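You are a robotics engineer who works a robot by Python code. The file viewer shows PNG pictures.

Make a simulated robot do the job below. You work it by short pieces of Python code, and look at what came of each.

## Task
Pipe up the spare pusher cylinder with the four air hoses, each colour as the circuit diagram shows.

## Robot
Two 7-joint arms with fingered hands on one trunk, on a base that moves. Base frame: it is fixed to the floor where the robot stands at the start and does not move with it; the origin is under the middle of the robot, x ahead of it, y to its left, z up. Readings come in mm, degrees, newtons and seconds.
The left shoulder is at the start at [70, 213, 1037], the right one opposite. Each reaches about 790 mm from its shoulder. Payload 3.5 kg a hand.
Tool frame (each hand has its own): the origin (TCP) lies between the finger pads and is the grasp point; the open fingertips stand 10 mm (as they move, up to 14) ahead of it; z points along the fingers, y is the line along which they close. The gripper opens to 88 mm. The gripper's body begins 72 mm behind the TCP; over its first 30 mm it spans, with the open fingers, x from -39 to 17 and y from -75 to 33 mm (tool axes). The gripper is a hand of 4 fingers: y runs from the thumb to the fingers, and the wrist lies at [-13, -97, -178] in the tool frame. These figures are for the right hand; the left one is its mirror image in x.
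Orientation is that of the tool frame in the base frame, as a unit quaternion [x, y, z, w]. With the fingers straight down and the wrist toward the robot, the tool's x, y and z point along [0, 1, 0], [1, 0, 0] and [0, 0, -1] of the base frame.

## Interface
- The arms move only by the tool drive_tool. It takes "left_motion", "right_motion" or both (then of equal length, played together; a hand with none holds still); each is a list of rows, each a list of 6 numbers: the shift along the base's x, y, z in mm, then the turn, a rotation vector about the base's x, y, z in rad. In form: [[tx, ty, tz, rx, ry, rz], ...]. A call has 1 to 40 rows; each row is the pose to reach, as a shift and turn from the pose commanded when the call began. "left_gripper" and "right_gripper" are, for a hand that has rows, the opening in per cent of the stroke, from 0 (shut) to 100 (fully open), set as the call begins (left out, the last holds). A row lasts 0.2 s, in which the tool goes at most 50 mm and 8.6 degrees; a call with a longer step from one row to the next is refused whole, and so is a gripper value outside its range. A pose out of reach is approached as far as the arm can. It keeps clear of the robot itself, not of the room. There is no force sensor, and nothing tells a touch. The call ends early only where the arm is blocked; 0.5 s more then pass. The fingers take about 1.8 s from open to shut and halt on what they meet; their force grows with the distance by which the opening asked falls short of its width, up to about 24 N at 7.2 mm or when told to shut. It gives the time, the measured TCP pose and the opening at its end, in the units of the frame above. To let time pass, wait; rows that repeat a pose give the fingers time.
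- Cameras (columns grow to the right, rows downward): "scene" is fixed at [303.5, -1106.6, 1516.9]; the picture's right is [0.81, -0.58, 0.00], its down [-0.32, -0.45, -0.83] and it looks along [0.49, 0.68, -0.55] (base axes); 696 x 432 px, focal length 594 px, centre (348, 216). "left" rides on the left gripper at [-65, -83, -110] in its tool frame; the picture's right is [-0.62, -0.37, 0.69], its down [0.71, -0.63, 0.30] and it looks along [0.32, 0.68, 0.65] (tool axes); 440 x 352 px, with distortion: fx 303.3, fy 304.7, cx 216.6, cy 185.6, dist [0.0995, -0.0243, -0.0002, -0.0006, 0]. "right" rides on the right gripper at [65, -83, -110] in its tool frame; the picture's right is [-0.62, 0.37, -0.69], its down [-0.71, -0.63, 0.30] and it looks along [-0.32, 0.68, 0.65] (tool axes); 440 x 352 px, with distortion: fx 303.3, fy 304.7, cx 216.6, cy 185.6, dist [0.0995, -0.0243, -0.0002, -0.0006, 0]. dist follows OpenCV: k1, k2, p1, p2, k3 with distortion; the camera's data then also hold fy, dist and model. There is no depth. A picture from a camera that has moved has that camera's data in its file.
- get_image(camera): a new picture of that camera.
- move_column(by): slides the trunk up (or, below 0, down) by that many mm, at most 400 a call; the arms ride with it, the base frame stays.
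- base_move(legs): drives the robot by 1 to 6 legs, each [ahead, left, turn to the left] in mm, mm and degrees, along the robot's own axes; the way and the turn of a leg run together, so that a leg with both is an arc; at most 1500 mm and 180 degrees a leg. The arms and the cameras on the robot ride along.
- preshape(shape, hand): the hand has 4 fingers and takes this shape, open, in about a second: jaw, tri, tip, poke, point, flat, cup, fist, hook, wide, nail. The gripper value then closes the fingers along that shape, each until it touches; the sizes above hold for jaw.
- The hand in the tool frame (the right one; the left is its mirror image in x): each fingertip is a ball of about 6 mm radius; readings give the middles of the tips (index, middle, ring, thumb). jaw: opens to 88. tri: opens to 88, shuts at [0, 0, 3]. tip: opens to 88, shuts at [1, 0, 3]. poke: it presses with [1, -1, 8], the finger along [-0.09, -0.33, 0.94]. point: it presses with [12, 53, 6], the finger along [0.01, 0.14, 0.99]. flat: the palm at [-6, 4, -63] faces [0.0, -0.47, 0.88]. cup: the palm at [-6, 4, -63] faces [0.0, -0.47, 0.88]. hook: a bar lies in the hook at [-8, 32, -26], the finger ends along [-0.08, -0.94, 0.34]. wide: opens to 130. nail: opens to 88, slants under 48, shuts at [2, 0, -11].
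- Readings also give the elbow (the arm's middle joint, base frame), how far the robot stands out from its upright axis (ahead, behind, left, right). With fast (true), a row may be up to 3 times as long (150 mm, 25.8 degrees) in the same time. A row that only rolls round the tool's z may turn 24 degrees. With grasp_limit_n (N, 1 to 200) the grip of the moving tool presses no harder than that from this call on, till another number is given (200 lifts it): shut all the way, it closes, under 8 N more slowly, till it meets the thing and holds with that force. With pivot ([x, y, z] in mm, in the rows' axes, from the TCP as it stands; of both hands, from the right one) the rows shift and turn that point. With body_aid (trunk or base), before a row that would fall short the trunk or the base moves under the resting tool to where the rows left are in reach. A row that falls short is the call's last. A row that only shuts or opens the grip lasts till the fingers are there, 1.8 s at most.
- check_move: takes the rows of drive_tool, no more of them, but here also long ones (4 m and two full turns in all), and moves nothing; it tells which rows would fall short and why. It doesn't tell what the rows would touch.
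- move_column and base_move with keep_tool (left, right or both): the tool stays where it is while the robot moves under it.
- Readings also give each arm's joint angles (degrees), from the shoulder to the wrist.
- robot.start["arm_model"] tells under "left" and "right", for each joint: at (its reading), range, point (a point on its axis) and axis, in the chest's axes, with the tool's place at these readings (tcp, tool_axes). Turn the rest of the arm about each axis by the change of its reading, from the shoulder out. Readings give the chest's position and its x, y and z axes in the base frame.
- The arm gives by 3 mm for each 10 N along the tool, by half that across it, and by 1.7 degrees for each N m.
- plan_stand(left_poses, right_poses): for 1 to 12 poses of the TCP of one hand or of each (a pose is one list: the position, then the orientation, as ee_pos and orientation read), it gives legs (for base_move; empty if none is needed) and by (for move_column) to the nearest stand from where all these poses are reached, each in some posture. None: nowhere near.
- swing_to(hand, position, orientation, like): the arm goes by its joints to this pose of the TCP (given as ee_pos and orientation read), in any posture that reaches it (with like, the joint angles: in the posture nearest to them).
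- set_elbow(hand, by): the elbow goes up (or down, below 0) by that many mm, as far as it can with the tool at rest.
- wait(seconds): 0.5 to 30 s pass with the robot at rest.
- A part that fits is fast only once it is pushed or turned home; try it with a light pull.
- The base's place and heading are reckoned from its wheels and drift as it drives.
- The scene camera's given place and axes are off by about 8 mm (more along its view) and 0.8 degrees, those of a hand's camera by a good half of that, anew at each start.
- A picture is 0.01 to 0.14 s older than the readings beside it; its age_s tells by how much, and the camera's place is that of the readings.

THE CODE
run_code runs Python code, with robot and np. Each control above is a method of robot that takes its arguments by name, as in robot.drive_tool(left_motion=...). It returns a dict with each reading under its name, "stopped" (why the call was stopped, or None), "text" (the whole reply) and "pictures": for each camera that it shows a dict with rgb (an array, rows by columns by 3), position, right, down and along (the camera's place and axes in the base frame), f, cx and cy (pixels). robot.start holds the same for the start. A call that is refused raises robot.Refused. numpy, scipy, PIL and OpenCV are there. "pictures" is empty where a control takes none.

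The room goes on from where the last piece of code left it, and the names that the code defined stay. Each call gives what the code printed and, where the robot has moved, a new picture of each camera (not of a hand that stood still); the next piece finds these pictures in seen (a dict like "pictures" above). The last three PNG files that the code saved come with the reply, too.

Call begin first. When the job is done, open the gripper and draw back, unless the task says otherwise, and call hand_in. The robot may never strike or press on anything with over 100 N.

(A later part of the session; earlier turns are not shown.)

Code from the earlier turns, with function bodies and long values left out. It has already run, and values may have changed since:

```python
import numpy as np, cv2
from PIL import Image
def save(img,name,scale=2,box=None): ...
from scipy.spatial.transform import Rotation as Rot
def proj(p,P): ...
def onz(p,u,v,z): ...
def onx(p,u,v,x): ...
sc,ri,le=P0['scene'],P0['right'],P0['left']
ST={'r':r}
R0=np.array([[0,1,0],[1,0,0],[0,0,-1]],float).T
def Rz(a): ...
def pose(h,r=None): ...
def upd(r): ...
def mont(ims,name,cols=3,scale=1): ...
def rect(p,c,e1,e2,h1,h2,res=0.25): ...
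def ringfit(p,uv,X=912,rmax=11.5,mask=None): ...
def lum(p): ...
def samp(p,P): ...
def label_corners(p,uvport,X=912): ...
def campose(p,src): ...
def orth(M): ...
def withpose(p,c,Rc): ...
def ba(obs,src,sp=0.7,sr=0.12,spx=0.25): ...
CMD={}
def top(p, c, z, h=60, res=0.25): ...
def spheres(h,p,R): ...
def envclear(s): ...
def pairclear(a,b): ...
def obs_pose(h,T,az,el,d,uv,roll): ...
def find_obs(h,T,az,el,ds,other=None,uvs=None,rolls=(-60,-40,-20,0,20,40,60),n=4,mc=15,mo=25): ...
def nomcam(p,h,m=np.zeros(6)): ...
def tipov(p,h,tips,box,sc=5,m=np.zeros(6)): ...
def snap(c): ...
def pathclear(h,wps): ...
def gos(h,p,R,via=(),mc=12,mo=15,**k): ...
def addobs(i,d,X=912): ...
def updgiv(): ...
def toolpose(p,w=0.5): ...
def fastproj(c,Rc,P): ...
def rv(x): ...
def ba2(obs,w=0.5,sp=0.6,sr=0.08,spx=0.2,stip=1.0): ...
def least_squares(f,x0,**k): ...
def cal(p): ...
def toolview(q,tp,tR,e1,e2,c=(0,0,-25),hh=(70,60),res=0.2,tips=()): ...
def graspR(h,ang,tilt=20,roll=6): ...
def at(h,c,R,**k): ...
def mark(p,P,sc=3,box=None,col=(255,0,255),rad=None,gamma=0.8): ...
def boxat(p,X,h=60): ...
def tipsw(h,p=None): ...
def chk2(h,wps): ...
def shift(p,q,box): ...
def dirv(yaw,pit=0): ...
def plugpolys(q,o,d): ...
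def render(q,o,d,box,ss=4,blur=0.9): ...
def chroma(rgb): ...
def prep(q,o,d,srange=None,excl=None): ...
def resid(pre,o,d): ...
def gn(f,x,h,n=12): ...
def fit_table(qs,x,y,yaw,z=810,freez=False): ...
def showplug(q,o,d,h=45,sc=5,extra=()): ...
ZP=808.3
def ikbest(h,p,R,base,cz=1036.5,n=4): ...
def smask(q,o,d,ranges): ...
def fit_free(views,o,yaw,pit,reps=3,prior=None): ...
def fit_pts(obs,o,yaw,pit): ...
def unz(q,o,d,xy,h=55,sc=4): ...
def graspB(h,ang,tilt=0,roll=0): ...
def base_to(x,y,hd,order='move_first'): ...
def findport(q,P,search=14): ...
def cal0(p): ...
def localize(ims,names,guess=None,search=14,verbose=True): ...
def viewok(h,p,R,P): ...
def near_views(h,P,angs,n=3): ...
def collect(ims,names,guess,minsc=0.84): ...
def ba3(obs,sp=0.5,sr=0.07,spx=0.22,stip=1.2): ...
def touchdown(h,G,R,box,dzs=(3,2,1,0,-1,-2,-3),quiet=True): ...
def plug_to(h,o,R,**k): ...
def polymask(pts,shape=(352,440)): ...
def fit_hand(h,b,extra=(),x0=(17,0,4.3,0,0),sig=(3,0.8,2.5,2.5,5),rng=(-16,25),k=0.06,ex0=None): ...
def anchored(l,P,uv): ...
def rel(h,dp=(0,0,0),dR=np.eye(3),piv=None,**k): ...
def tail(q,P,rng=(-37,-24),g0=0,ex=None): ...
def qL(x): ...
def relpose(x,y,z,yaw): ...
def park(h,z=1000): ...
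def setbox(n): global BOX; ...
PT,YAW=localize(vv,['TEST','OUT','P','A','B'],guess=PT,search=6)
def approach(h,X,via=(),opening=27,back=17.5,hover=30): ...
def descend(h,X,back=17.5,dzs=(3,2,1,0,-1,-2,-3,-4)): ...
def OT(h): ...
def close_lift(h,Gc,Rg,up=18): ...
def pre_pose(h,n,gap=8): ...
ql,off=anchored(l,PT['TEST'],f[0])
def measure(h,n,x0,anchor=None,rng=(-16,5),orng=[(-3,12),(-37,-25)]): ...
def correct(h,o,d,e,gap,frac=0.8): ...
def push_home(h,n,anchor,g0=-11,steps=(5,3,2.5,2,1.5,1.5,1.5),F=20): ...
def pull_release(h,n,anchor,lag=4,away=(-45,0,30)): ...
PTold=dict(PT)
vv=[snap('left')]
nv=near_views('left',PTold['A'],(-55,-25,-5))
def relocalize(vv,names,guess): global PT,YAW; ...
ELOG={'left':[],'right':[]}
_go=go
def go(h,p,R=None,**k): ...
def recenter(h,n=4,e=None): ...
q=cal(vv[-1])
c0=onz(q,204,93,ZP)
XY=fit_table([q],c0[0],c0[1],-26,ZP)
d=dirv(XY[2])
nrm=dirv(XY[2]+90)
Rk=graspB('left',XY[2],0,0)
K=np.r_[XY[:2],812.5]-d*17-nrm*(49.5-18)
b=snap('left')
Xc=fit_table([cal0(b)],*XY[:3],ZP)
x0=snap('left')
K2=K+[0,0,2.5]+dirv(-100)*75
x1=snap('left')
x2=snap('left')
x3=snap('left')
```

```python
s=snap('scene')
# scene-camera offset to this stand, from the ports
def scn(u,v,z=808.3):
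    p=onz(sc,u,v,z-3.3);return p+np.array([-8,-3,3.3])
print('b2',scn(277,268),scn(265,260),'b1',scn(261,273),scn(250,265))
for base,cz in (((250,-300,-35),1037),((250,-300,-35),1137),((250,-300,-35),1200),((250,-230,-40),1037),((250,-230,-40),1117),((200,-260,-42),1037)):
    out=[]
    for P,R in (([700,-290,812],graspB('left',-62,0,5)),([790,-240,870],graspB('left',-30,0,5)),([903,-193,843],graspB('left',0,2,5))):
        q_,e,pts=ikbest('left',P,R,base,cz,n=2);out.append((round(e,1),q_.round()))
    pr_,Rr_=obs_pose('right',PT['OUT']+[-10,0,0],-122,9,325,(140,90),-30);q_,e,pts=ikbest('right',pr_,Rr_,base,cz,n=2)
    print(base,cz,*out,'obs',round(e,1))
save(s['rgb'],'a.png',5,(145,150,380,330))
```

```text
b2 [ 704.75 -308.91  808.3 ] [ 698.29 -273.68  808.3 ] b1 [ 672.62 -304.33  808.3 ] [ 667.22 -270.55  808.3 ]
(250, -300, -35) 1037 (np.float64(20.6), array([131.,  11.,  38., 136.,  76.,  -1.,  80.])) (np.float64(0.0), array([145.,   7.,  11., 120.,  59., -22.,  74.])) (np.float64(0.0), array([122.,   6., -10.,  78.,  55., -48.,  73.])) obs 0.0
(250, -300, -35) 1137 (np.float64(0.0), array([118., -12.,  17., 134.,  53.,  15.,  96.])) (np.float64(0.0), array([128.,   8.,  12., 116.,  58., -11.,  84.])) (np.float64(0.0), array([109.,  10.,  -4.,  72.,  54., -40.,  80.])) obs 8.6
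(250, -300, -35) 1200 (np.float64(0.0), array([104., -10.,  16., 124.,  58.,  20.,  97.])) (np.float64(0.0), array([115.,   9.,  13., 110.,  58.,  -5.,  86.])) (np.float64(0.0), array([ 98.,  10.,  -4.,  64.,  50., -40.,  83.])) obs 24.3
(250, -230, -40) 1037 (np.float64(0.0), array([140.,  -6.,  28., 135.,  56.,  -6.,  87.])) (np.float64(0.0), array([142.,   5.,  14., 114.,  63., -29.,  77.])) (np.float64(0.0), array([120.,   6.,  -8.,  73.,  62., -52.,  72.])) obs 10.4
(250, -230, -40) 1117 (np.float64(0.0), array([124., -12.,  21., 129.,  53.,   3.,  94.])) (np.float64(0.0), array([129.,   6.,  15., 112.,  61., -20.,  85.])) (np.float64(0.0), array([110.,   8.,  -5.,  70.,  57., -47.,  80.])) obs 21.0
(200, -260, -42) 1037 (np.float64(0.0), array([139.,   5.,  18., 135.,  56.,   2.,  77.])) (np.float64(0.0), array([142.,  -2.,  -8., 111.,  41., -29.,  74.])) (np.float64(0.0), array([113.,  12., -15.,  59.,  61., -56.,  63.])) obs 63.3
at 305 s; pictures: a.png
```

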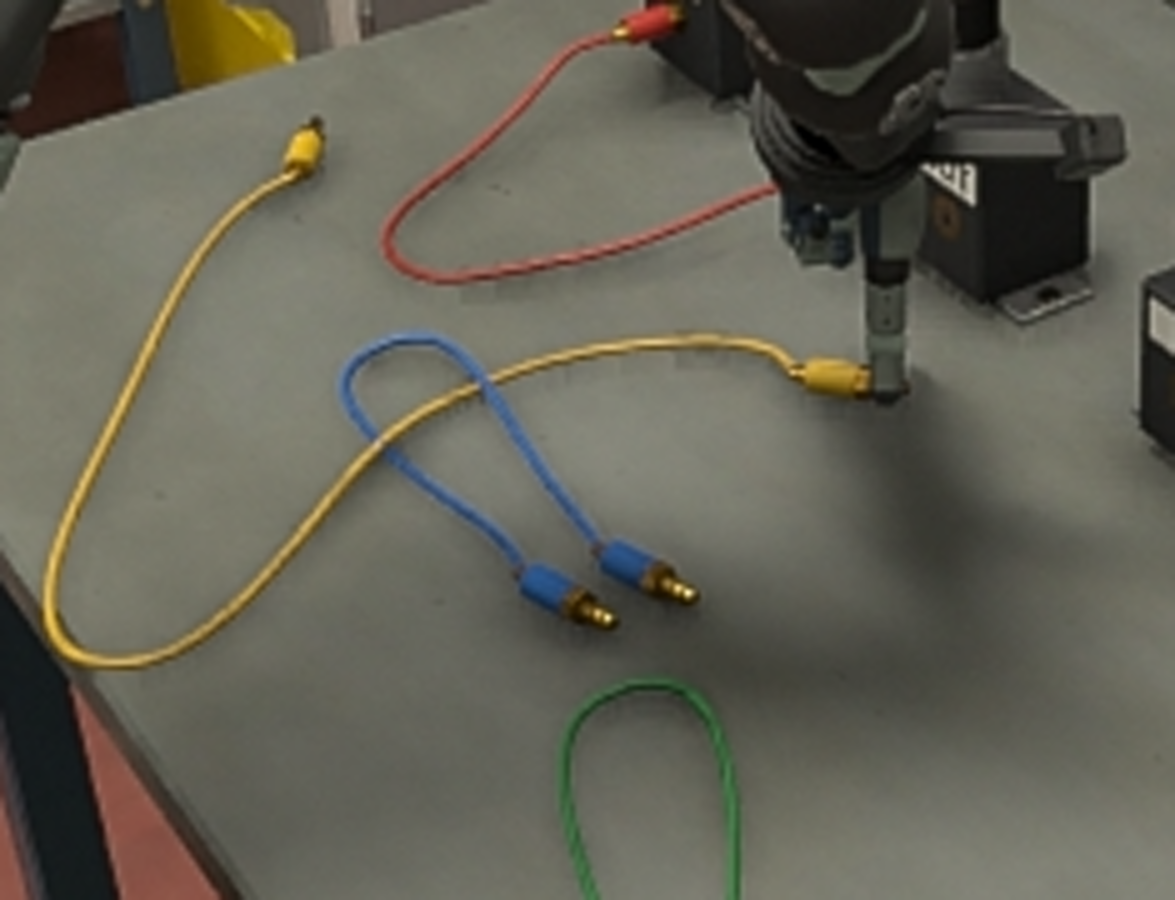

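```python
def column(by,**k):
    z0=ST['r']['chest position'][2];r=upd(robot.move_column(by=by,**k));dz=r['chest position'][2]-z0
    for h in list(CMD):
        CMD[h]=(CMD[h][0]+[0,0,dz],CMD[h][1]);print(h,'cmd-vs-read',pose(h)[0]-CMD[h][0]);ELOG[h]=[]
    print('chest',r['chest position'])
_bt=base_to
def base_to(*a,**k):
    r=_bt(*a,**k);ELOG['left']=[];ELOG['right']=[];return r
PTold=dict(PT)
gos('left',np.array([790,-330,900.]),graspB('left',-50),grip=27)
column(120)
r=base_to(250,-290,-35)
vv=[snap('left')]
nv=near_views('left',PTold['OUT'],(-55,-25,-5))
for p,R in nv:
    try: gos('left',p,R,hold=3);vv.append(snap('left'))
    except RuntimeError: pass
recenter('left',3)
relocalize(vv,['OUT','P','A','B'],PTold)
R=graspB('left',-75);gos('left',np.array([705,-265,880.]),R,hold=3);pv=snap('left')
mont([v['rgb'] for v in vv[1:]]+[pv['rgb']],'a.png',2,1.3)
```

```text
left at [ 790.3 -331.4  898. ] err [ 0.3 -1.4 -2. ] ang [0.  0.  0.2] open 23.7
right cmd-vs-read [-0.72  0.66  0.5 ]
left cmd-vs-read [ 1.  -1.2 -0.1]
chest [250.1, -444.0, 1155.5]
right cmd-vs-read [ 0.48 -0.13  0.2 ] [ 0.1  -0.08  0.25]
left cmd-vs-read [-0.4  -2.13 -2.3 ] [-0.06  0.15  0.26]
base [243.5, -294.9, -35.1] [521.0, 265.0, 455.0, 356.0]
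-55 0 [ 827.49 -133.18  879.66] 0.62 [140.  38.  -4. 121.  47.  20.  38.]
-25 24 [ 797.49 -163.18  879.66] 0.62 [129.  27.   5. 132.  60.  27. 102.]
-5 24 [ 797.49 -193.18  879.66] 0.49 [124.  18.  13. 121.  64.   2. 119.]
left at [ 826.6 -132.2  878.6] err [-0.89  0.98 -1.06] ang [-0.31 -0.1   0.38] open 22.8
left at [ 798.1 -162.2  879.6] err [ 0.61  0.98 -0.06] ang [ 0.02 -0.24  0.22] open 22.8
left at [ 797.3 -190.5  877.8] err [-0.19  2.68 -1.86] ang [ 0.13 -0.04 -0.01] open 22.8
recenter left [-0.16  1.55 -0.99 -0.05 -0.13  0.2 ]
162 OUT [370.9  137.86] 3 0.93 4.9
163 OUT [348.77  78.84] 4 0.97 4.6
164 OUT [389.37 136.34] 2 0.98 4.4
165 OUT [404.06 148.52] 2 0.98 4.8
shift [ 5.3   8.33 -0.36] yaw 0.45 cost 7.1 n 15
[[ 0.49  0.22  0.26]
 [-0.55 -0.1  -0.17]
 [-0.25  0.17 -0.15]
 [ 0.29 -0.31  0.08]]
{'OUT': array([ 917.37, -192.66,  839.67])}
left at [ 706.2 -266.2  880.5] err [ 1.2 -1.2  0.5] ang [ 0.16  0.02 -0.05] open 22.8
at 319 s; pictures: scene, right, left, a.png
```

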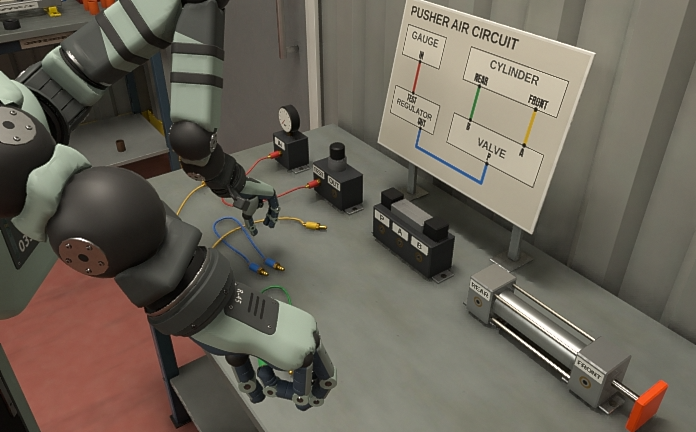

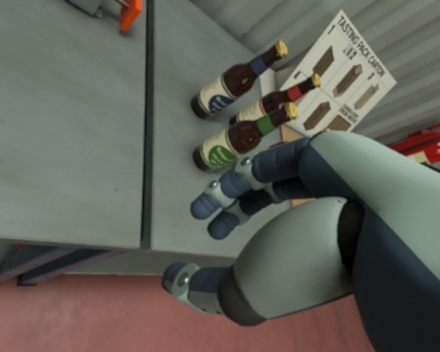

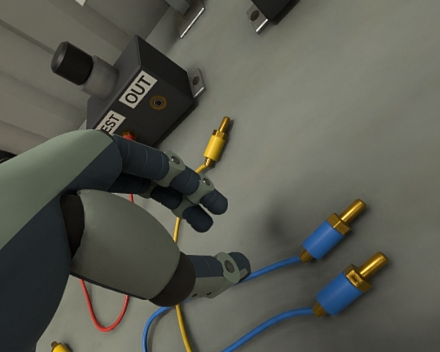

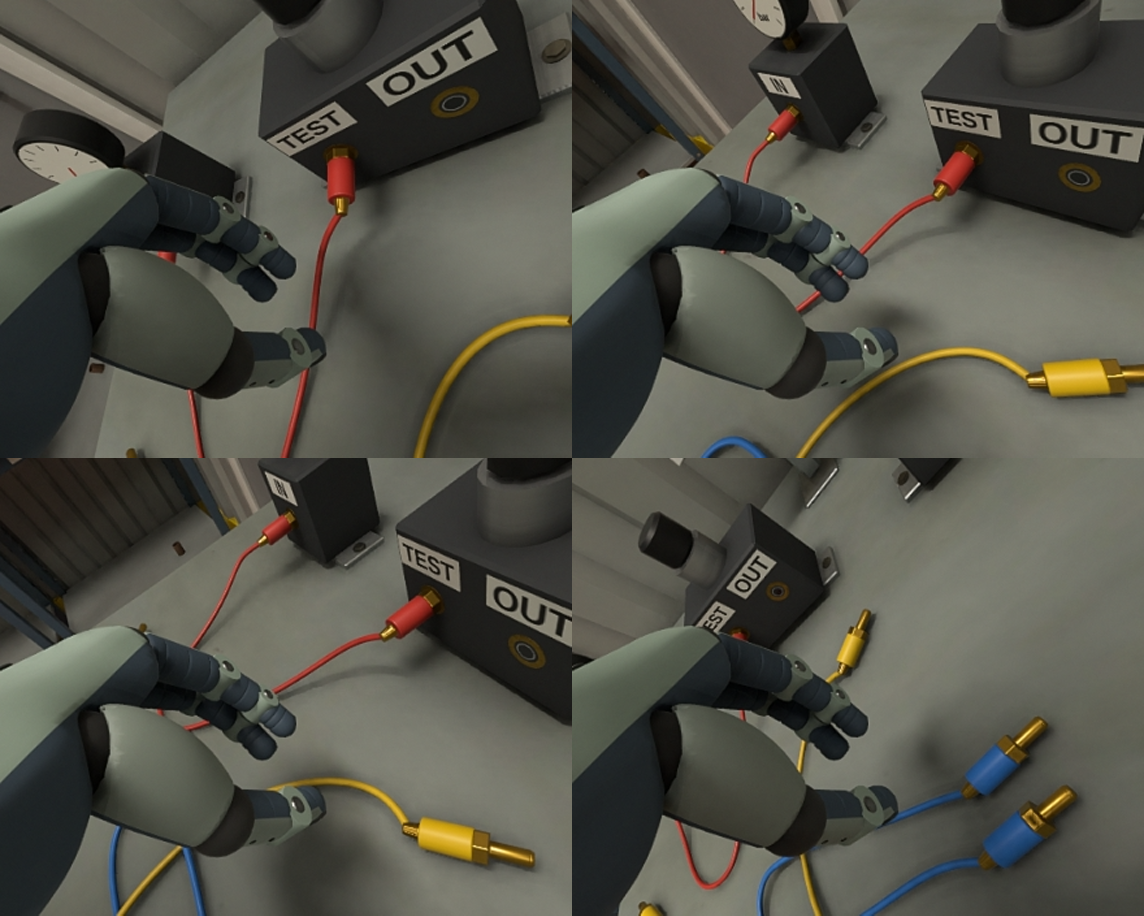

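```python
def fit_at(q,hexuv,tailuv):
    a=onz(q,*hexuv,ZP);t=onz(q,*tailuv,ZP);return fit_table([q],a[0],a[1],np.degrees(np.arctan2(*(a-t)[[1,0]])),ZP)
q=cal0(pv);Xb2=fit_at(q,(343,221),(304,259));Xb1=fit_at(q,(361,275),(317,311));print(Xb2,Xb1)
so=spheres('left',PT['OUT']+[-30,0,3],graspB('left',0,0,5))
o=find_obs('right',PT['OUT']+[-10,0,0],-122,10,(300,330,360,400),so,n=2,rolls=(-45,-30,-15,0,15))
ob=o[0][6:8];stage=ob[0]+[-40,-140,40]
print(pairclear(spheres('right',stage,ob[1]),spheres('left',np.r_[Xb2[:2],812],graspB('left',Xb2[2]))))
Xc,b=approach('left',Xb2,opening=25);Xm=(np.array(Xb2[:3])+Xc[:3])/2
Gc,Rg,s=descend('left',Xm)
Image.fromarray(mark(s,[],5,[180,160,320,300])).save('a.png');print(ST['r']['left_fingertips'])
```

```text
[ 711.85 -306.74  -72.64  808.3 ] [ 679.89 -302.34  -73.72  808.3 ]
(330, (140, 90), -45, 36, 29, array([ 864.84, -391.19,  901.81])) [  75.  -16.   74.   34.   -1.  -31. -142.]
(360, (200, 80), -45, 48, 57, array([ 851.69, -421.71,  888.81])) [  88.  -16.   40.   45.  -22.  -18. -114.]
145.3931573395383
left at [ 705.3 -290.7  842.7] err [-1.08 -0.59  0.21] ang [0.02 0.24 0.07] open 21.2
refit [ 710.62 -306.7   -72.57] [-1.23  0.03  0.07]
moved [-0.    0.75  1.89  2.64  4.1   3.91  4.69  4.19] zerr [-0.29 -0.09 -0.39  0.81  0.11  1.01  1.81  2.81] knee -1.37
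[[-6.6, 17.3, 4.2], [8.4, 17.1, 3.7], [21.4, -6.5, -47.8], [-0.2, -18.6, 1.6]]
at 328 s; pictures: scene, left, a.png
```

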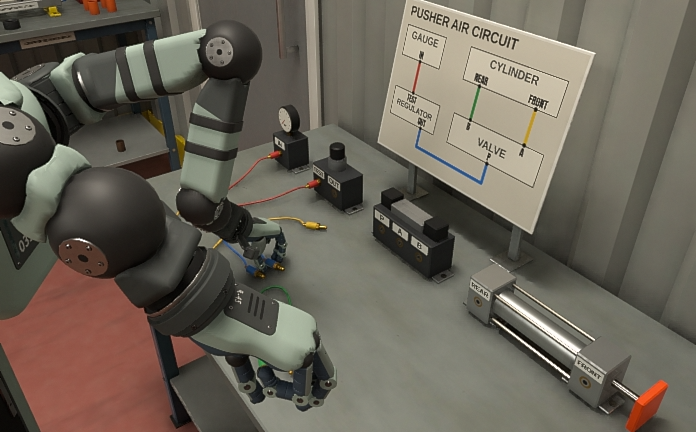

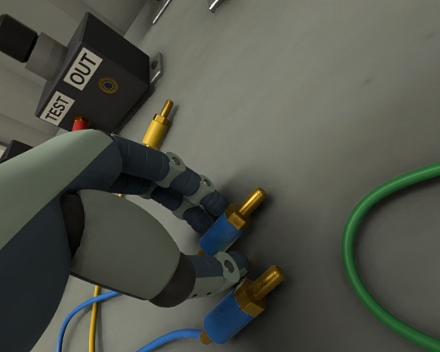

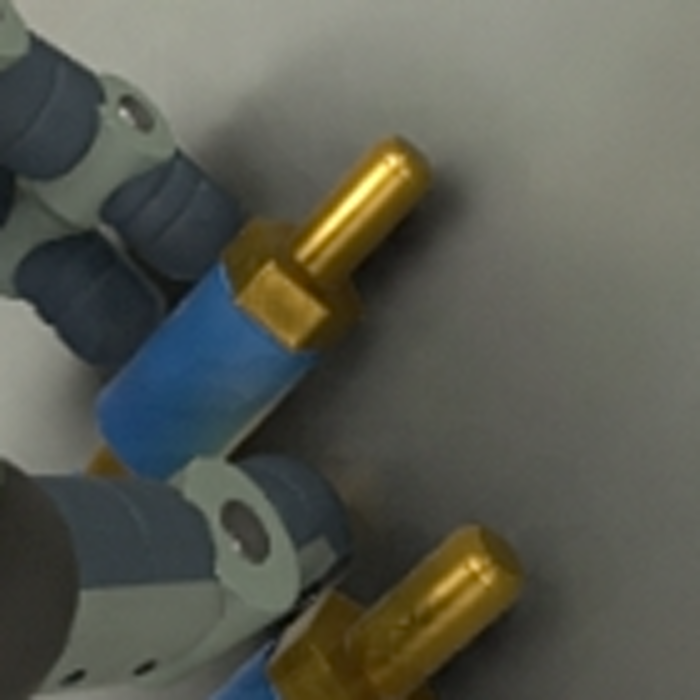

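```python
def OT(h): return np.array([17 if h=='right' else -17,-0.2,4.8])
gos('right',stage,ob[1],via=[(np.array([660,-680,1000.]),Rz(20)@R0)],step=45,astep=8,hold=1);recenter('right',1,e=ELOG['right'][-1]*0.7)
pp=pre_pose('left','OUT',10)
via=[(np.array([730,-280,870.]),graspB('left',-62,0,5)),(np.array([810,-210,875.]),graspB('left',-20,0,5)),(pp[0]+[-20,0,6],pp[1])]
print(chk2('left',[(Gc+[0,0,20],Rg)]+via+[pp,(pp[0]+[32,0,0],pp[1])]))
def carry(h,n,Gc,Rg,via,pp,ob,x0=(17,-0.2,4.8,0,0)):
    global ql
    o_='right' if h=='left' else 'left'
    g0=close_lift(h,Gc,Rg)
    if ST['r'][h+'_opening']<3: print('no grip');return None
    go(h,*pp,via=via,step=28,astep=7,hold=0)
    gos(o_,*ob,hold=3,mo=5)
    b=snap(h);l=snap(o_);f=findport(cal0(l),PT[n],6)
    if f is None: print('port not found');ql=cal0(l)
    else: ql,off=anchored(l,PT[n],f[0]);print('anchor',off,f[2:])
    X1_,_=fit_hand(h,b,x0=x0,sig=(3,0.5,1.2,2.5,4),k=0.1,rng=(-16,6));print('own',X1_)
    X,o,d,e,ims=measure(h,n,X1_,ql)
    return X,o,d,e,ims+[mark(ql,[],6,boxat(ql,o-10*d,35),gamma=0.55)]
res=carry('left','OUT',Gc,Rg,via,pp,ob)
mont(res[4],'a.png',3)
```

```text
right at [ 824.6 -528.2  941.9] err [-0.24  2.99  0.09] ang [-0.07 -0.15  0.08] open 23.7
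recenter right [-0.17  2.09  0.06 -0.05 -0.1   0.05]
(15, 'every row is in reach')
opening 9.5
left at [ 876.2 -193.2  844.3] err [ 1.99 -0.04  0.43] ang [-0.08  0.26 -0.  ] open 9.4
right at [ 864.4 -391.5  902.9] err [-0.44 -0.31  1.09] ang [ 0.02 -0.01  0.15] open 23.7
anchor [ 0.84 -0.71 -0.78] (0.8968831896781921, np.float64(3.2758404930563985))
own [-15.54  -0.23   5.84  -0.33   2.07]
in hand [-16.29  -1.14   4.61   0.01   0.63] tip-port [-10.33  -1.25   0.98] yaw -0.2 pitch 1.1 open 9.5
at 343 s; pictures: scene, right, left, a.png
```

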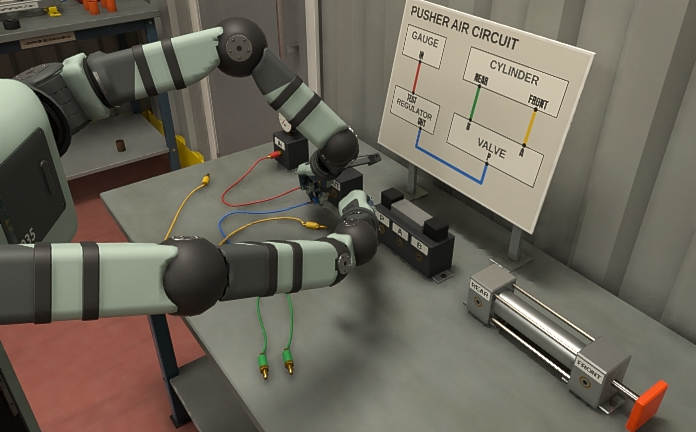

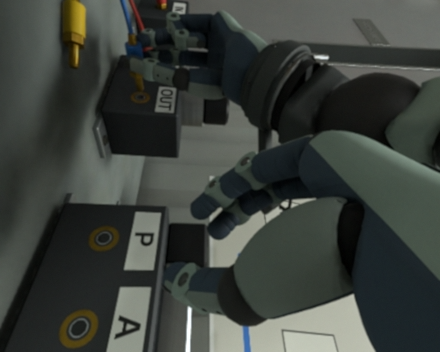

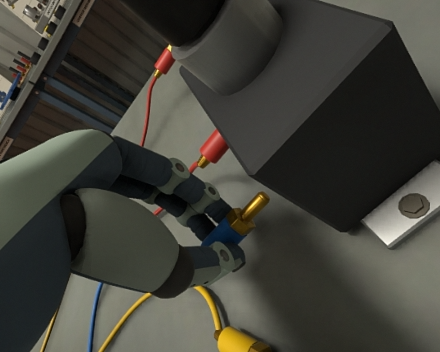

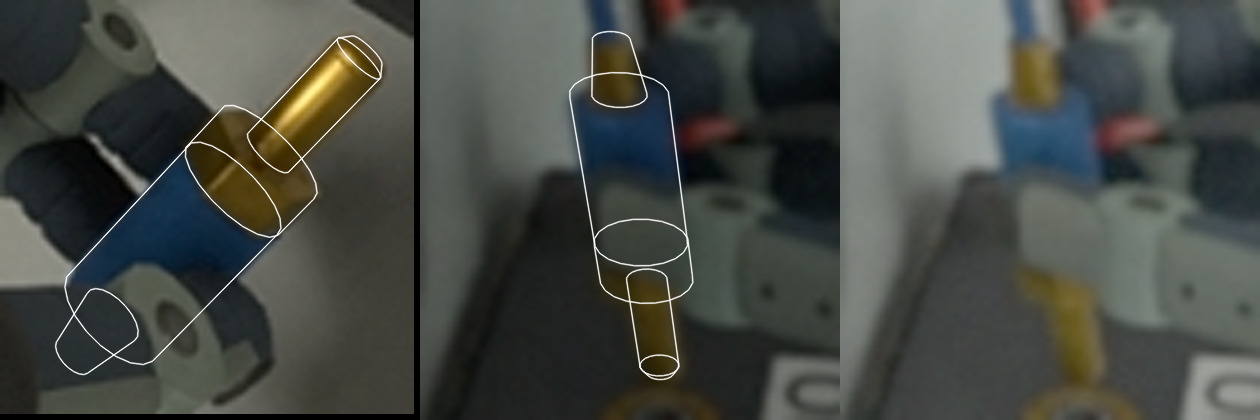

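```python
def enter(h,n,res,gap=3,steps=(4,4)):
    o_='right' if h=='left' else 'left';X,o,d,e=res[:4];bx=boxat(ql,PT[n]-dirv(YAW)*18,35)
    correct(h,o,d,e,gap);L=[snap(o_)];b0=snap(h)
    for dx in steps:
        rel(h,dirv(YAW)*dx,step=2,hold=1);L.append(snap(o_));print(ST['r'][h+'_fingertips'],ST['r'][h+'_opening'])
    q=withpose(L[-1],ql['position'],np.array([ql['right'],ql['down'],ql['along']]).T);g=-16-gap+sum(steps)
    print('expected gap',g,'seen',tail(q,PT[n],g0=g))
    bo=[185,180,290,285] if h=='left' else [140,180,245,285]
    return [mark(x,[],6,bx,gamma=0.55) for x in L]+[mark(b0,[],4,bo),mark(snap(h),[],4,bo)]
mont(enter('left','OUT',res),'a.png',3)
```

```text
left at [ 880.9 -192.1  843.6] err [-0.7  -0.14  0.24] ang [ 0.15 -0.03 -0.17] open 9.5
left at [ 886.2 -191.3  843.7] err [0.6  0.63 0.34] ang [ 0.15 -0.03 -0.17] open 9.5
[[-6.7, 10.5, 3.5], [7.1, 10.0, 3.0], [21.0, -3.9, -54.3], [0.4, -13.3, 3.6]] 9.5
left at [ 889.6 -191.6  844.7] err [0.   0.3  1.34] ang [ 0.15 -0.03 -0.17] open 9.5
[[-6.9, 9.4, 4.9], [7.1, 10.0, 3.0], [21.0, -3.9, -54.3], [0.4, -13.3, 3.6]] 9.5
expected gap -11 seen [-11.54  -0.83]
at 345 s; pictures: scene, left, a.png
```

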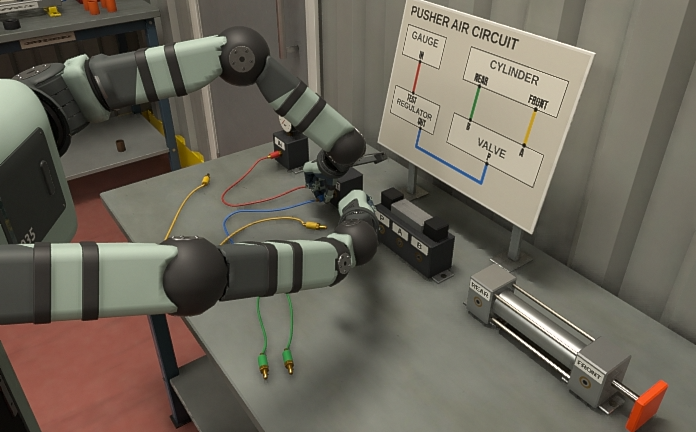

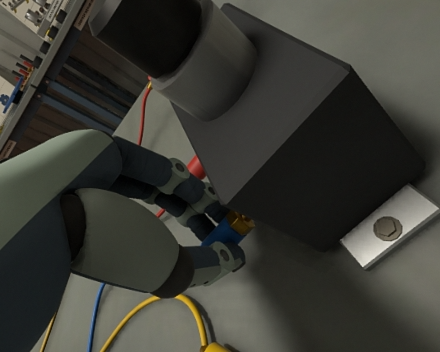

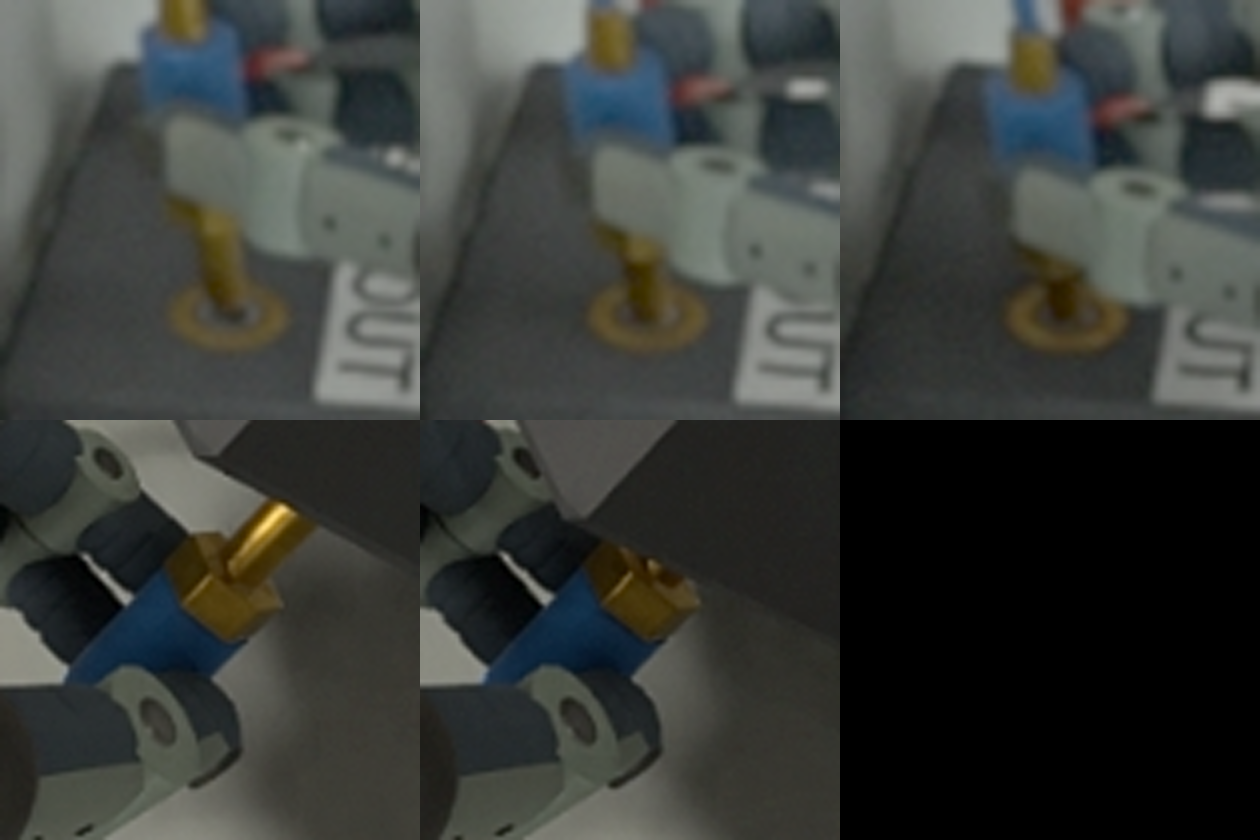

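```python
ims=push_home('left','OUT',ql,g0=-11.5)
mont(ims,'a.png',4)
```

```text
step 5 gap [-7.16 -0.71] lag 0.7 6.5 [[-7.9, 9.4, 4.3], [7.7, 10.4, 2.9]]
step 3 gap [-5.45 -1.11] lag 1.8 6.4 [[-7.9, 9.4, 4.3], [7.7, 10.4, 2.9]]
step 2.5 gap [-3.68 -1.74] lag 2.1 7.1 [[-6.4, 8.7, 3.7], [7.7, 10.4, 2.9]]
step 2 gap [-3.56 -1.6 ] lag 2.7 7.1 [[-6.4, 8.7, 3.7], [7.7, 10.4, 2.9]]
step 1.5 gap [-2.74 -1.55] lag 3.6 7.1 [[-6.4, 8.7, 3.7], [7.7, 10.4, 2.9]]
step 1.5 gap [ 0.21 -1.79] lag 3.2 7.2 [[-6.4, 8.7, 3.7], [7.7, 10.4, 2.9]]
at 351 s; pictures: scene, left, a.png
```

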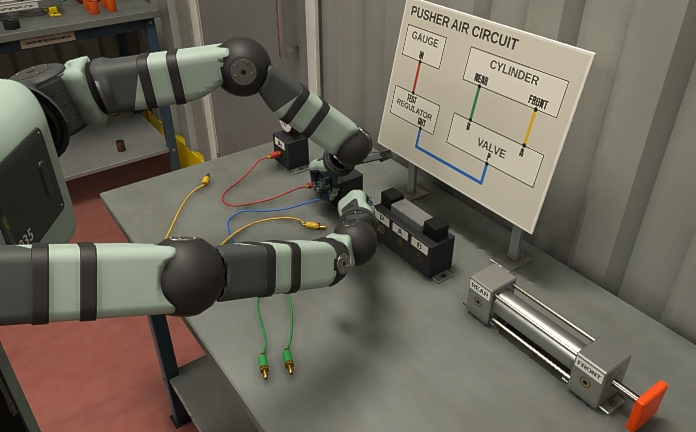

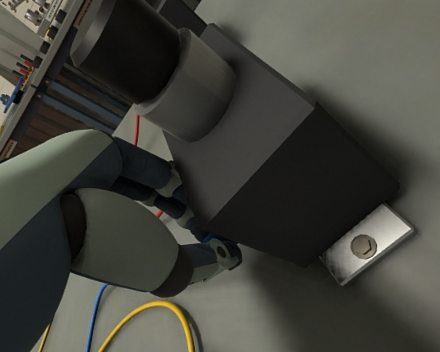

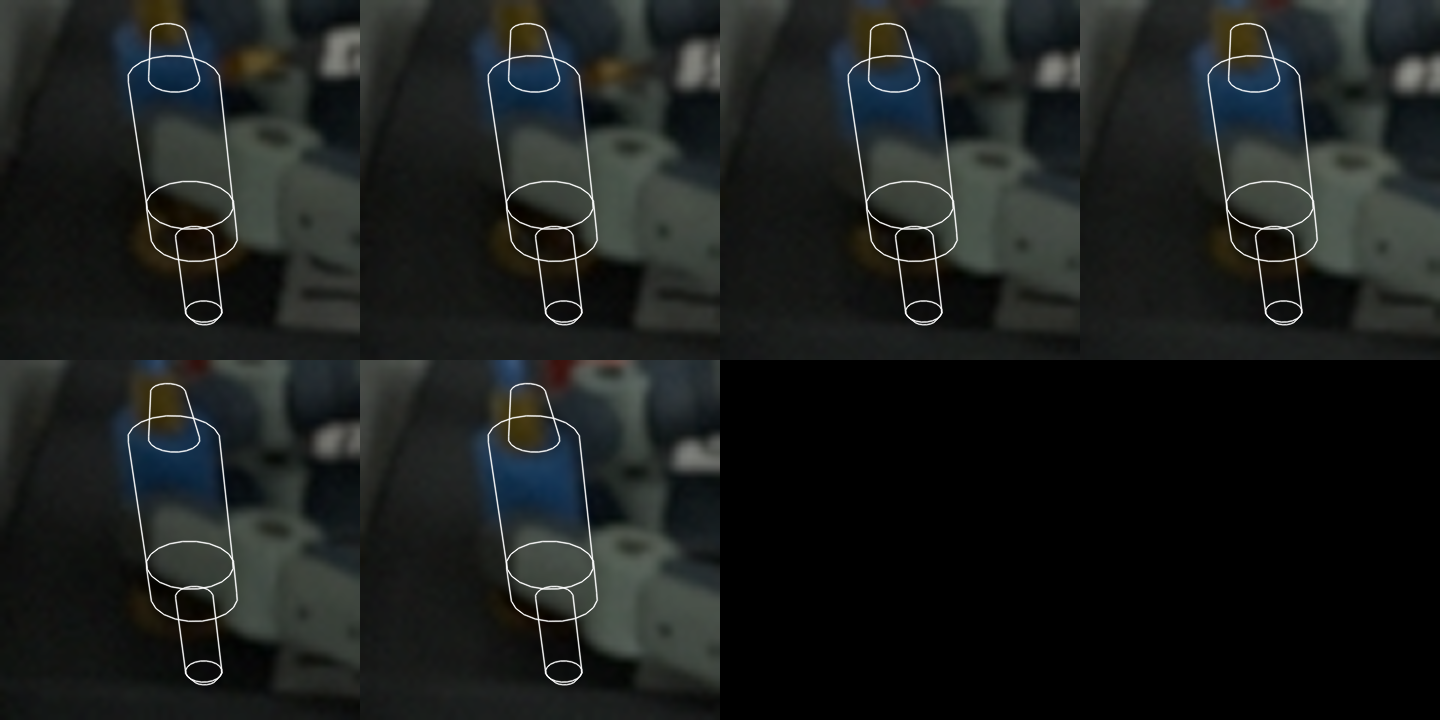

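```python
rel('left',dirv(YAW)*0.8+[0,0,0.6],hold=1)
mont(pull_release('left','OUT',ql,4),'a.png',3)
gos('right',stage,ob[1]);park('right');gos('left',np.array([800,-260,930.]),graspB('left',-45),mc=5,hold=2)
s=snap('scene');save(s['rgb'],'b.png',5,(145,130,380,330))
```

```text
left at [ 902.9 -191.5  842.8] err [-3.    0.27 -1.16] ang [-0.08  0.3   0.19] open 7.2
relaxed [ 0.58 -1.29] lag 0.0
pulled [-0.82 -0.36] lag -1.9 [[-7.9, 10.0, 3.9], [7.7, 10.4, 2.9], [21.1, -3.3, -54.9], [-2.0, -12.1, 3.6]] 8.9
free [-0.05 -0.51]
right at [ 826.  -531.6  940.5] err [ 1.16 -0.41 -1.31] ang [0.04 0.09 0.17] open 23.7
right at [ 457.  -810.8 1120.4] err [ 1.47 -0.1  -0.2 ] ang [ 0.15 -0.05  0.13] open 23.7
left at [ 799.5 -260.7  928.5] err [-0.5 -0.7 -1.5] ang [ 0.06 -0.15  0.18] open 23.7
at 365 s; pictures: scene, right, left, a.png, b.png
```

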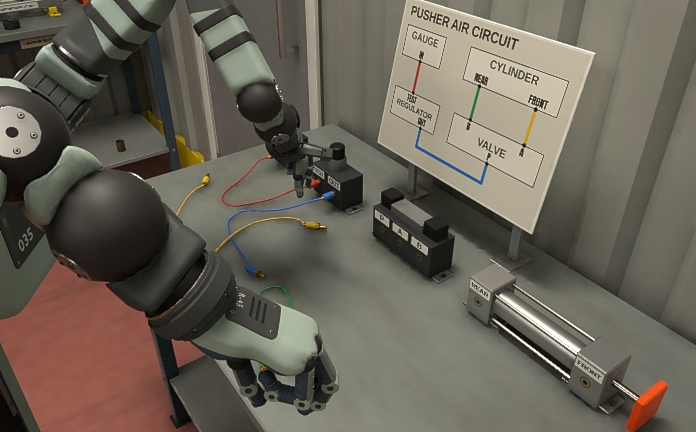

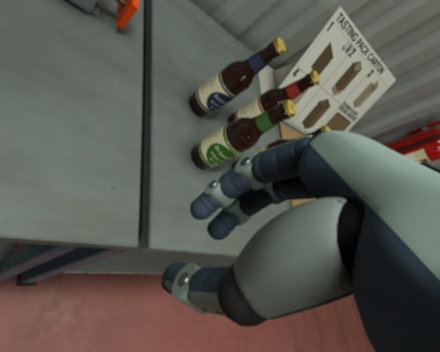

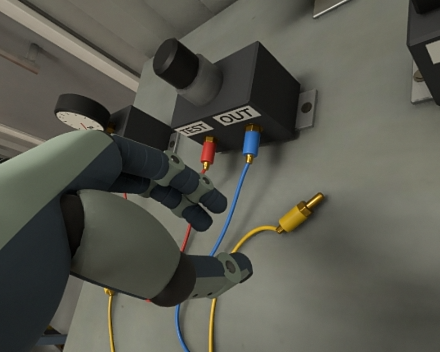

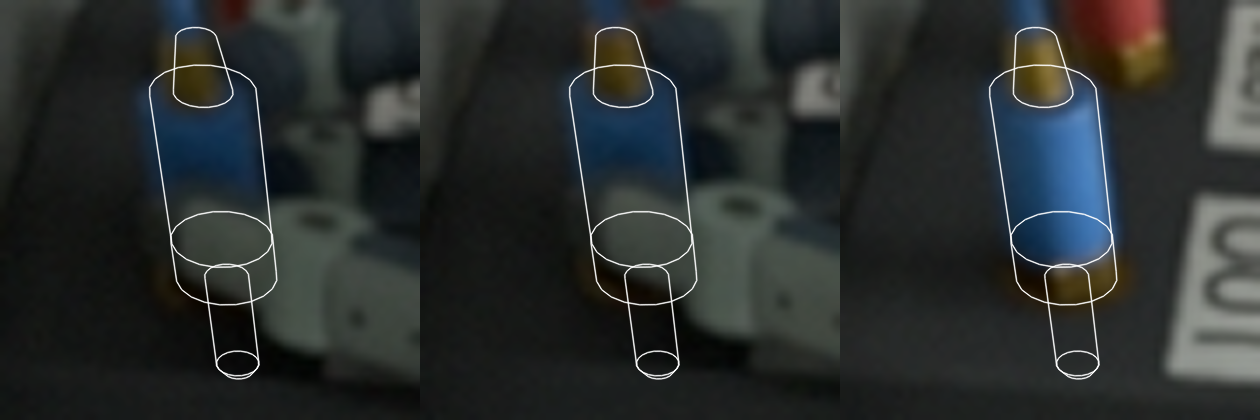

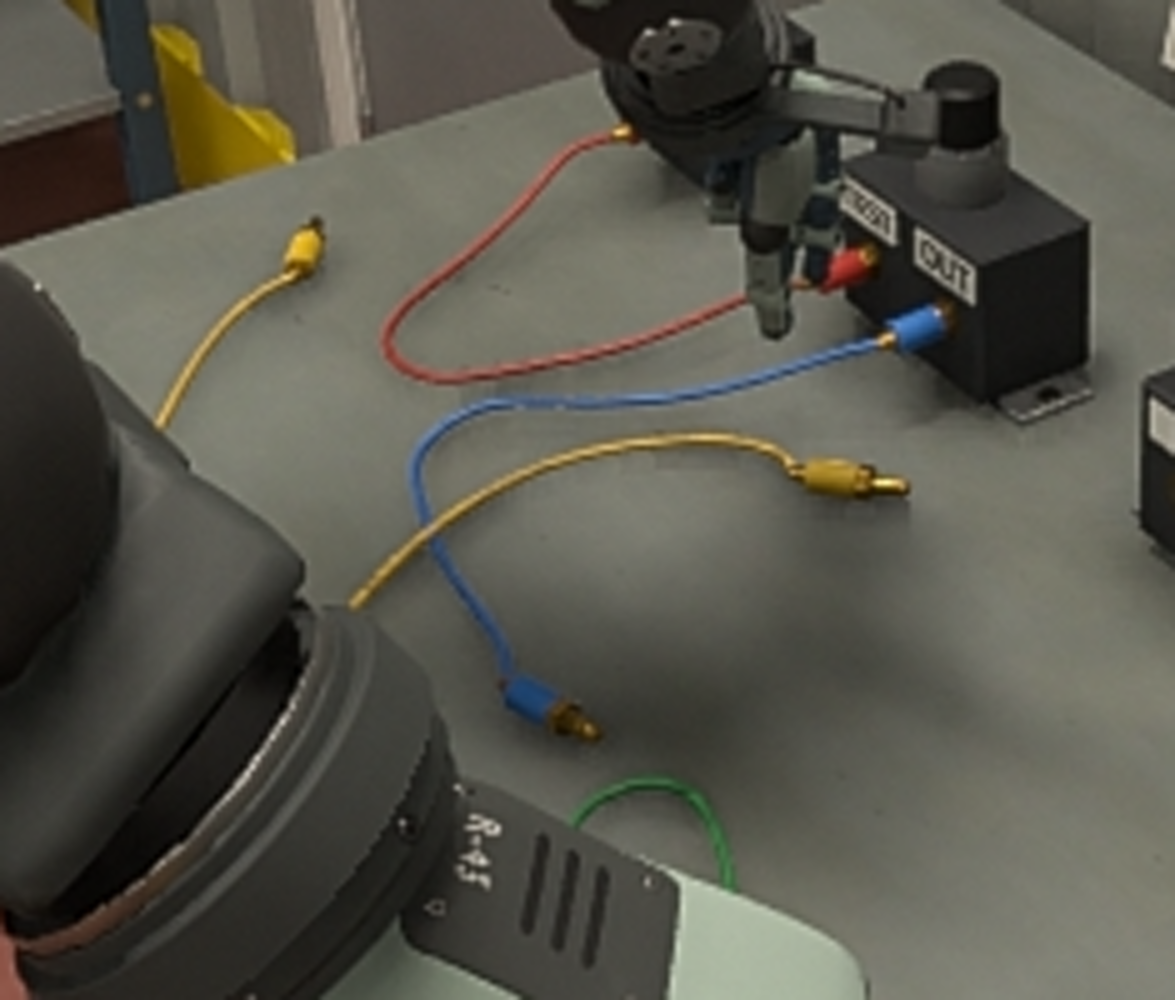

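```python
for base,cz in (((245,-480,-35),1157),((245,-480,-35),1270),((245,-540,-35),1270),((245,-600,-35),1270),((245,-660,-35),1200),((245,-700,-35),1157),((245,-740,-35),1157)):
    out=[]
    for P,R in (([612,-510,812],graspB('left',-114,0,5)),([576,-494,812],graspB('left',-114,0,5)),([903,-468,843],graspB('left',0,2,5)),([903,-621,843],graspB('left',0,2,5))):
        q_,e,pts=ikbest('left',P,R,base,cz,n=2);out.append(str((round(float(e),1),[int(x) for x in q_.round()])))
    pr_,Rr_=obs_pose('right',PT['B']+[-10,0,0],-122,9,340,(140,90),-40);q_,e,pts=ikbest('right',pr_,Rr_,base,cz,n=2)
    print(base,cz,*out,'obs',round(e,1))
```

```text
(245, -480, -35) 1157 (42.1, [99, -15, 23, 136, 76, 51, 81]) (64.3, [97, -15, 27, 136, 76, 46, 79]) (0.0, [93, -2, -7, 44, 63, -58, 73]) (18.0, [81, -8, -34, 11, 0, -94, 131]) obs 1.4
(245, -480, -35) 1270 (7.6, [80, -15, 12, 122, 76, 63, 83]) (0.0, [64, 36, 45, 128, 36, 93, -10]) (0.0, [74, -2, -23, 27, 33, -69, 101]) (43.6, [71, -8, -34, 11, 0, -80, 137]) obs 36.0
(245, -540, -35) 1270 (0.0, [81, 19, 13, 129, 21, 88, 7]) (0.0, [75, 20, 14, 131, 18, 96, 3]) (0.0, [78, 5, -6, 36, 52, -51, 82]) (19.8, [70, -3, -34, 11, 0, -81, 134]) obs 32.9
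(245, -600, -35) 1270 (0.0, [77, 10, -1, 129, 26, 94, 29]) (0.0, [71, 7, -6, 131, 9, 102, 19]) (0.0, [84, 13, -2, 50, 49, -39, 82]) (0.0, [70, -1, -33, 16, 10, -79, 122]) obs 38.5
(245, -660, -35) 1200 (18.3, [162, 93, -82, 136, -69, 30, -127]) (20.8, [140, 98, -69, 136, -76, 22, -134]) (0.0, [102, 18, -10, 71, 43, -32, 83]) (0.0, [90, 2, -4, 45, 59, -52, 76]) obs 31.9
(245, -700, -35) 1157 (31.8, [136, 78, -71, 136, -76, 17, -114]) (32.9, [20, 97, 42, 136, -76, 9, -122]) (0.0, [110, 22, -15, 78, 41, -29, 79]) (0.0, [103, 7, -4, 64, 54, -45, 80]) obs 38.9
(245, -740, -35) 1157 (13.9, [153, 76, -91, 136, -76, 14, -113]) (18.3, [162, 77, -105, 136, -76, 9, -114]) (0.0, [111, 26, -18, 79, 39, -26, 76]) (0.0, [106, 12, -4, 69, 53, -39, 79]) obs 59.4
at 365 s; pictures: none, as the robot has not moved
```

```python
PTold=dict(PT)
r=base_to(90,-520,-35)
R=graspB('left',-105);gos('left',np.array([615,-470,885.]),R,hold=3);pv=snap('left')
Image.fromarray(mark(pv,[],2.5)).save('a.png');print(ST['r']['left_joint angles'])
```

```text
right cmd-vs-read [-0.73 -1.1  -1.1 ] [ 0.31 -0.1  -0.13]
left cmd-vs-read [ 0.5 -4.6 -0.8] [ 0.02 -0.26 -0.18]
base [91.4, -515.8, -35.1] [522.0, 265.0, 393.0, 534.0]
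left at [ 617.  -470.   883.6] err [ 2.   0.  -1.4] ang [0.09 0.07 0.21] open 23.7
[146.9, 44.7, -1.7, 135.5, 27.4, 35.4, -12.6]
at 371 s; pictures: scene, right, left, a.png
```

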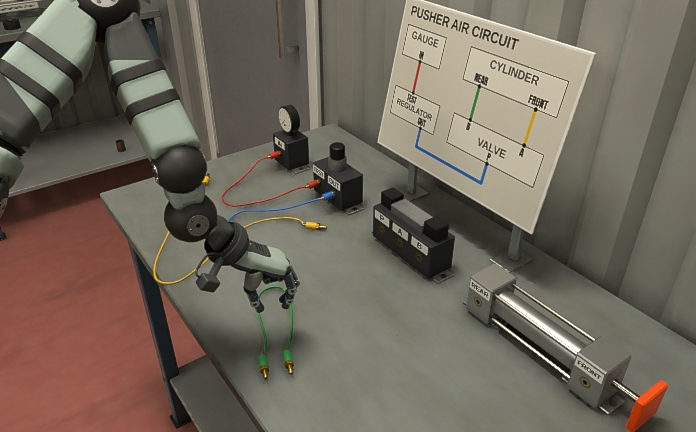

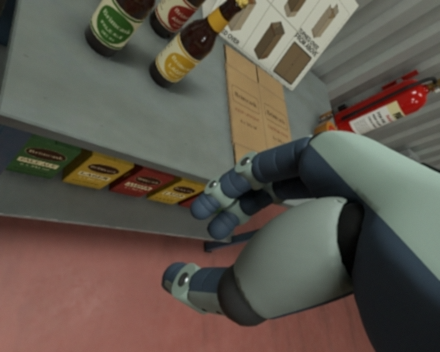

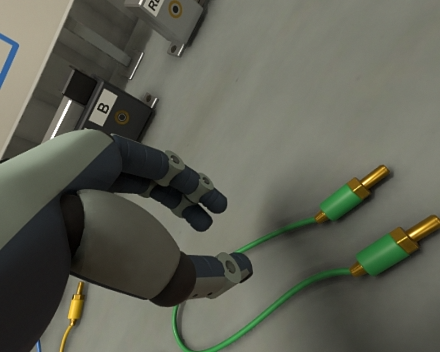

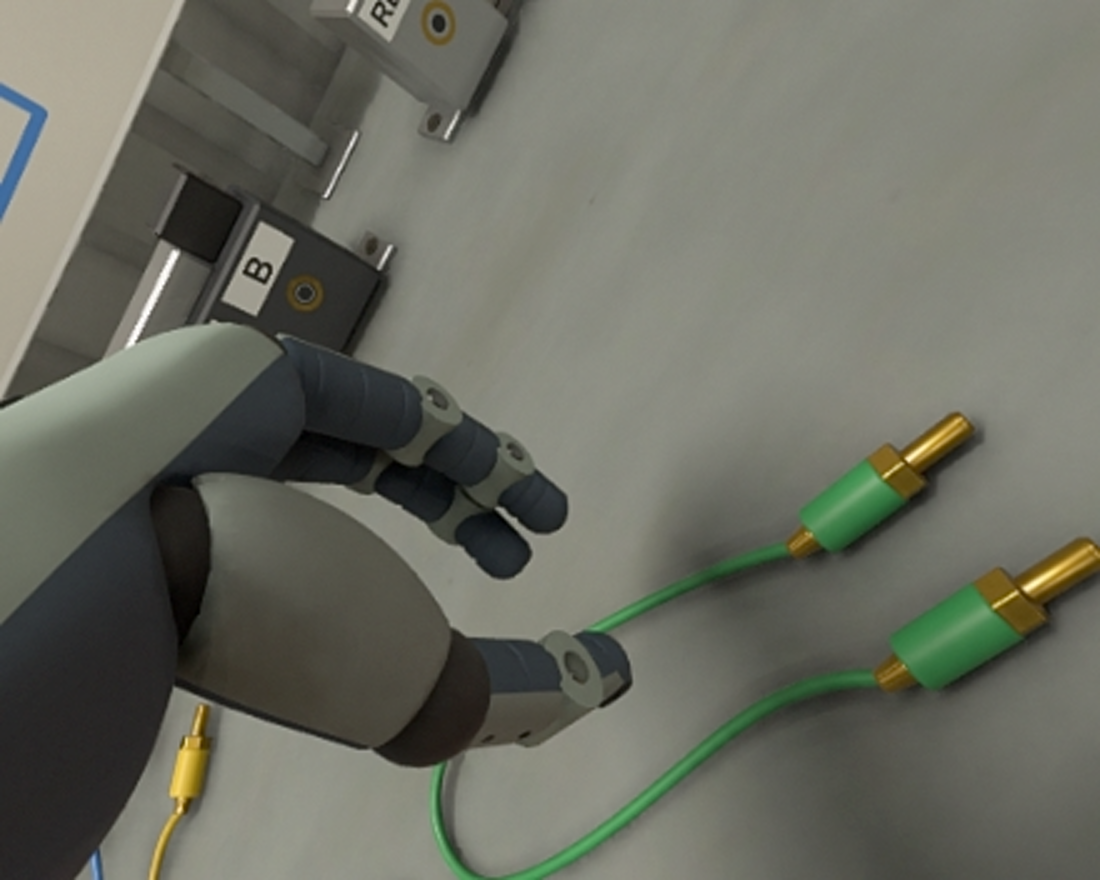

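```python
qr=cal0(snap('right'));print('bottles',onz(qr,103,42,801),onz(qr,167,77,801),'corner',onz(qr,2,115,801),ST['r']['right_ee_pos'])
q=cal0(pv);Xg2=fit_at(q,(362,186),(318,219));Xg1=fit_at(q,(408,237),(354,271));print(Xg2,Xg1)
print(findport(q,PTold['B'],12),proj(q,PTold['B']),onx(q,175,9,918))
Xc,b=approach('left',Xg2,opening=27);Xm=(np.array(Xg2[:3])+Xc[:3])/2
Gc,Rg,s=descend('left',Xm)
Image.fromarray(mark(s,[],5,[180,160,320,300])).save('a.png');print(ST['r']['left_fingertips'])
```

```text
bottles [  727.49 -1108.61   801.  ] [  730.8  -1245.72   801.  ] corner [ 521.18 -991.79  801.  ] [301.0, -1038.6, 1120.2]
[ 604.7  -532.89 -110.51  808.3 ] [ 568.66 -519.15 -110.46  808.3 ]
(array([121.57, 116.88]), {(1, 1): array([ 87.99, 119.56]), (1, -1): array([101.97, 126.07]), (-1, 1): array([103.66,  87.81]), (-1, -1): array([117.34,  95.43])}, 0.9653374552726746, np.float64(3.6376283251606636)) [[120.96 118.38]] [ 918.  -619.   840.8]
left at [ 611.2 -518.9  840.6] err [ 0.61 -2.49 -1.89] ang [-0.01 -0.02  0.12] open 22.3
refit [ 605.05 -533.03 -109.9 ] [ 0.35 -0.14  0.61]
moved [ 0.   -0.33  2.08  2.49  3.25  3.64  4.02  3.71] zerr [ 0.01  0.51  1.01 -0.39  0.41  2.21  3.01  4.41] knee -1.15
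[[-7.3, 18.0, 3.7], [7.8, 17.6, 2.7], [21.1, -5.5, -47.0], [-1.5, -18.9, 2.9]]
at 380 s; pictures: scene, left, a.png
```

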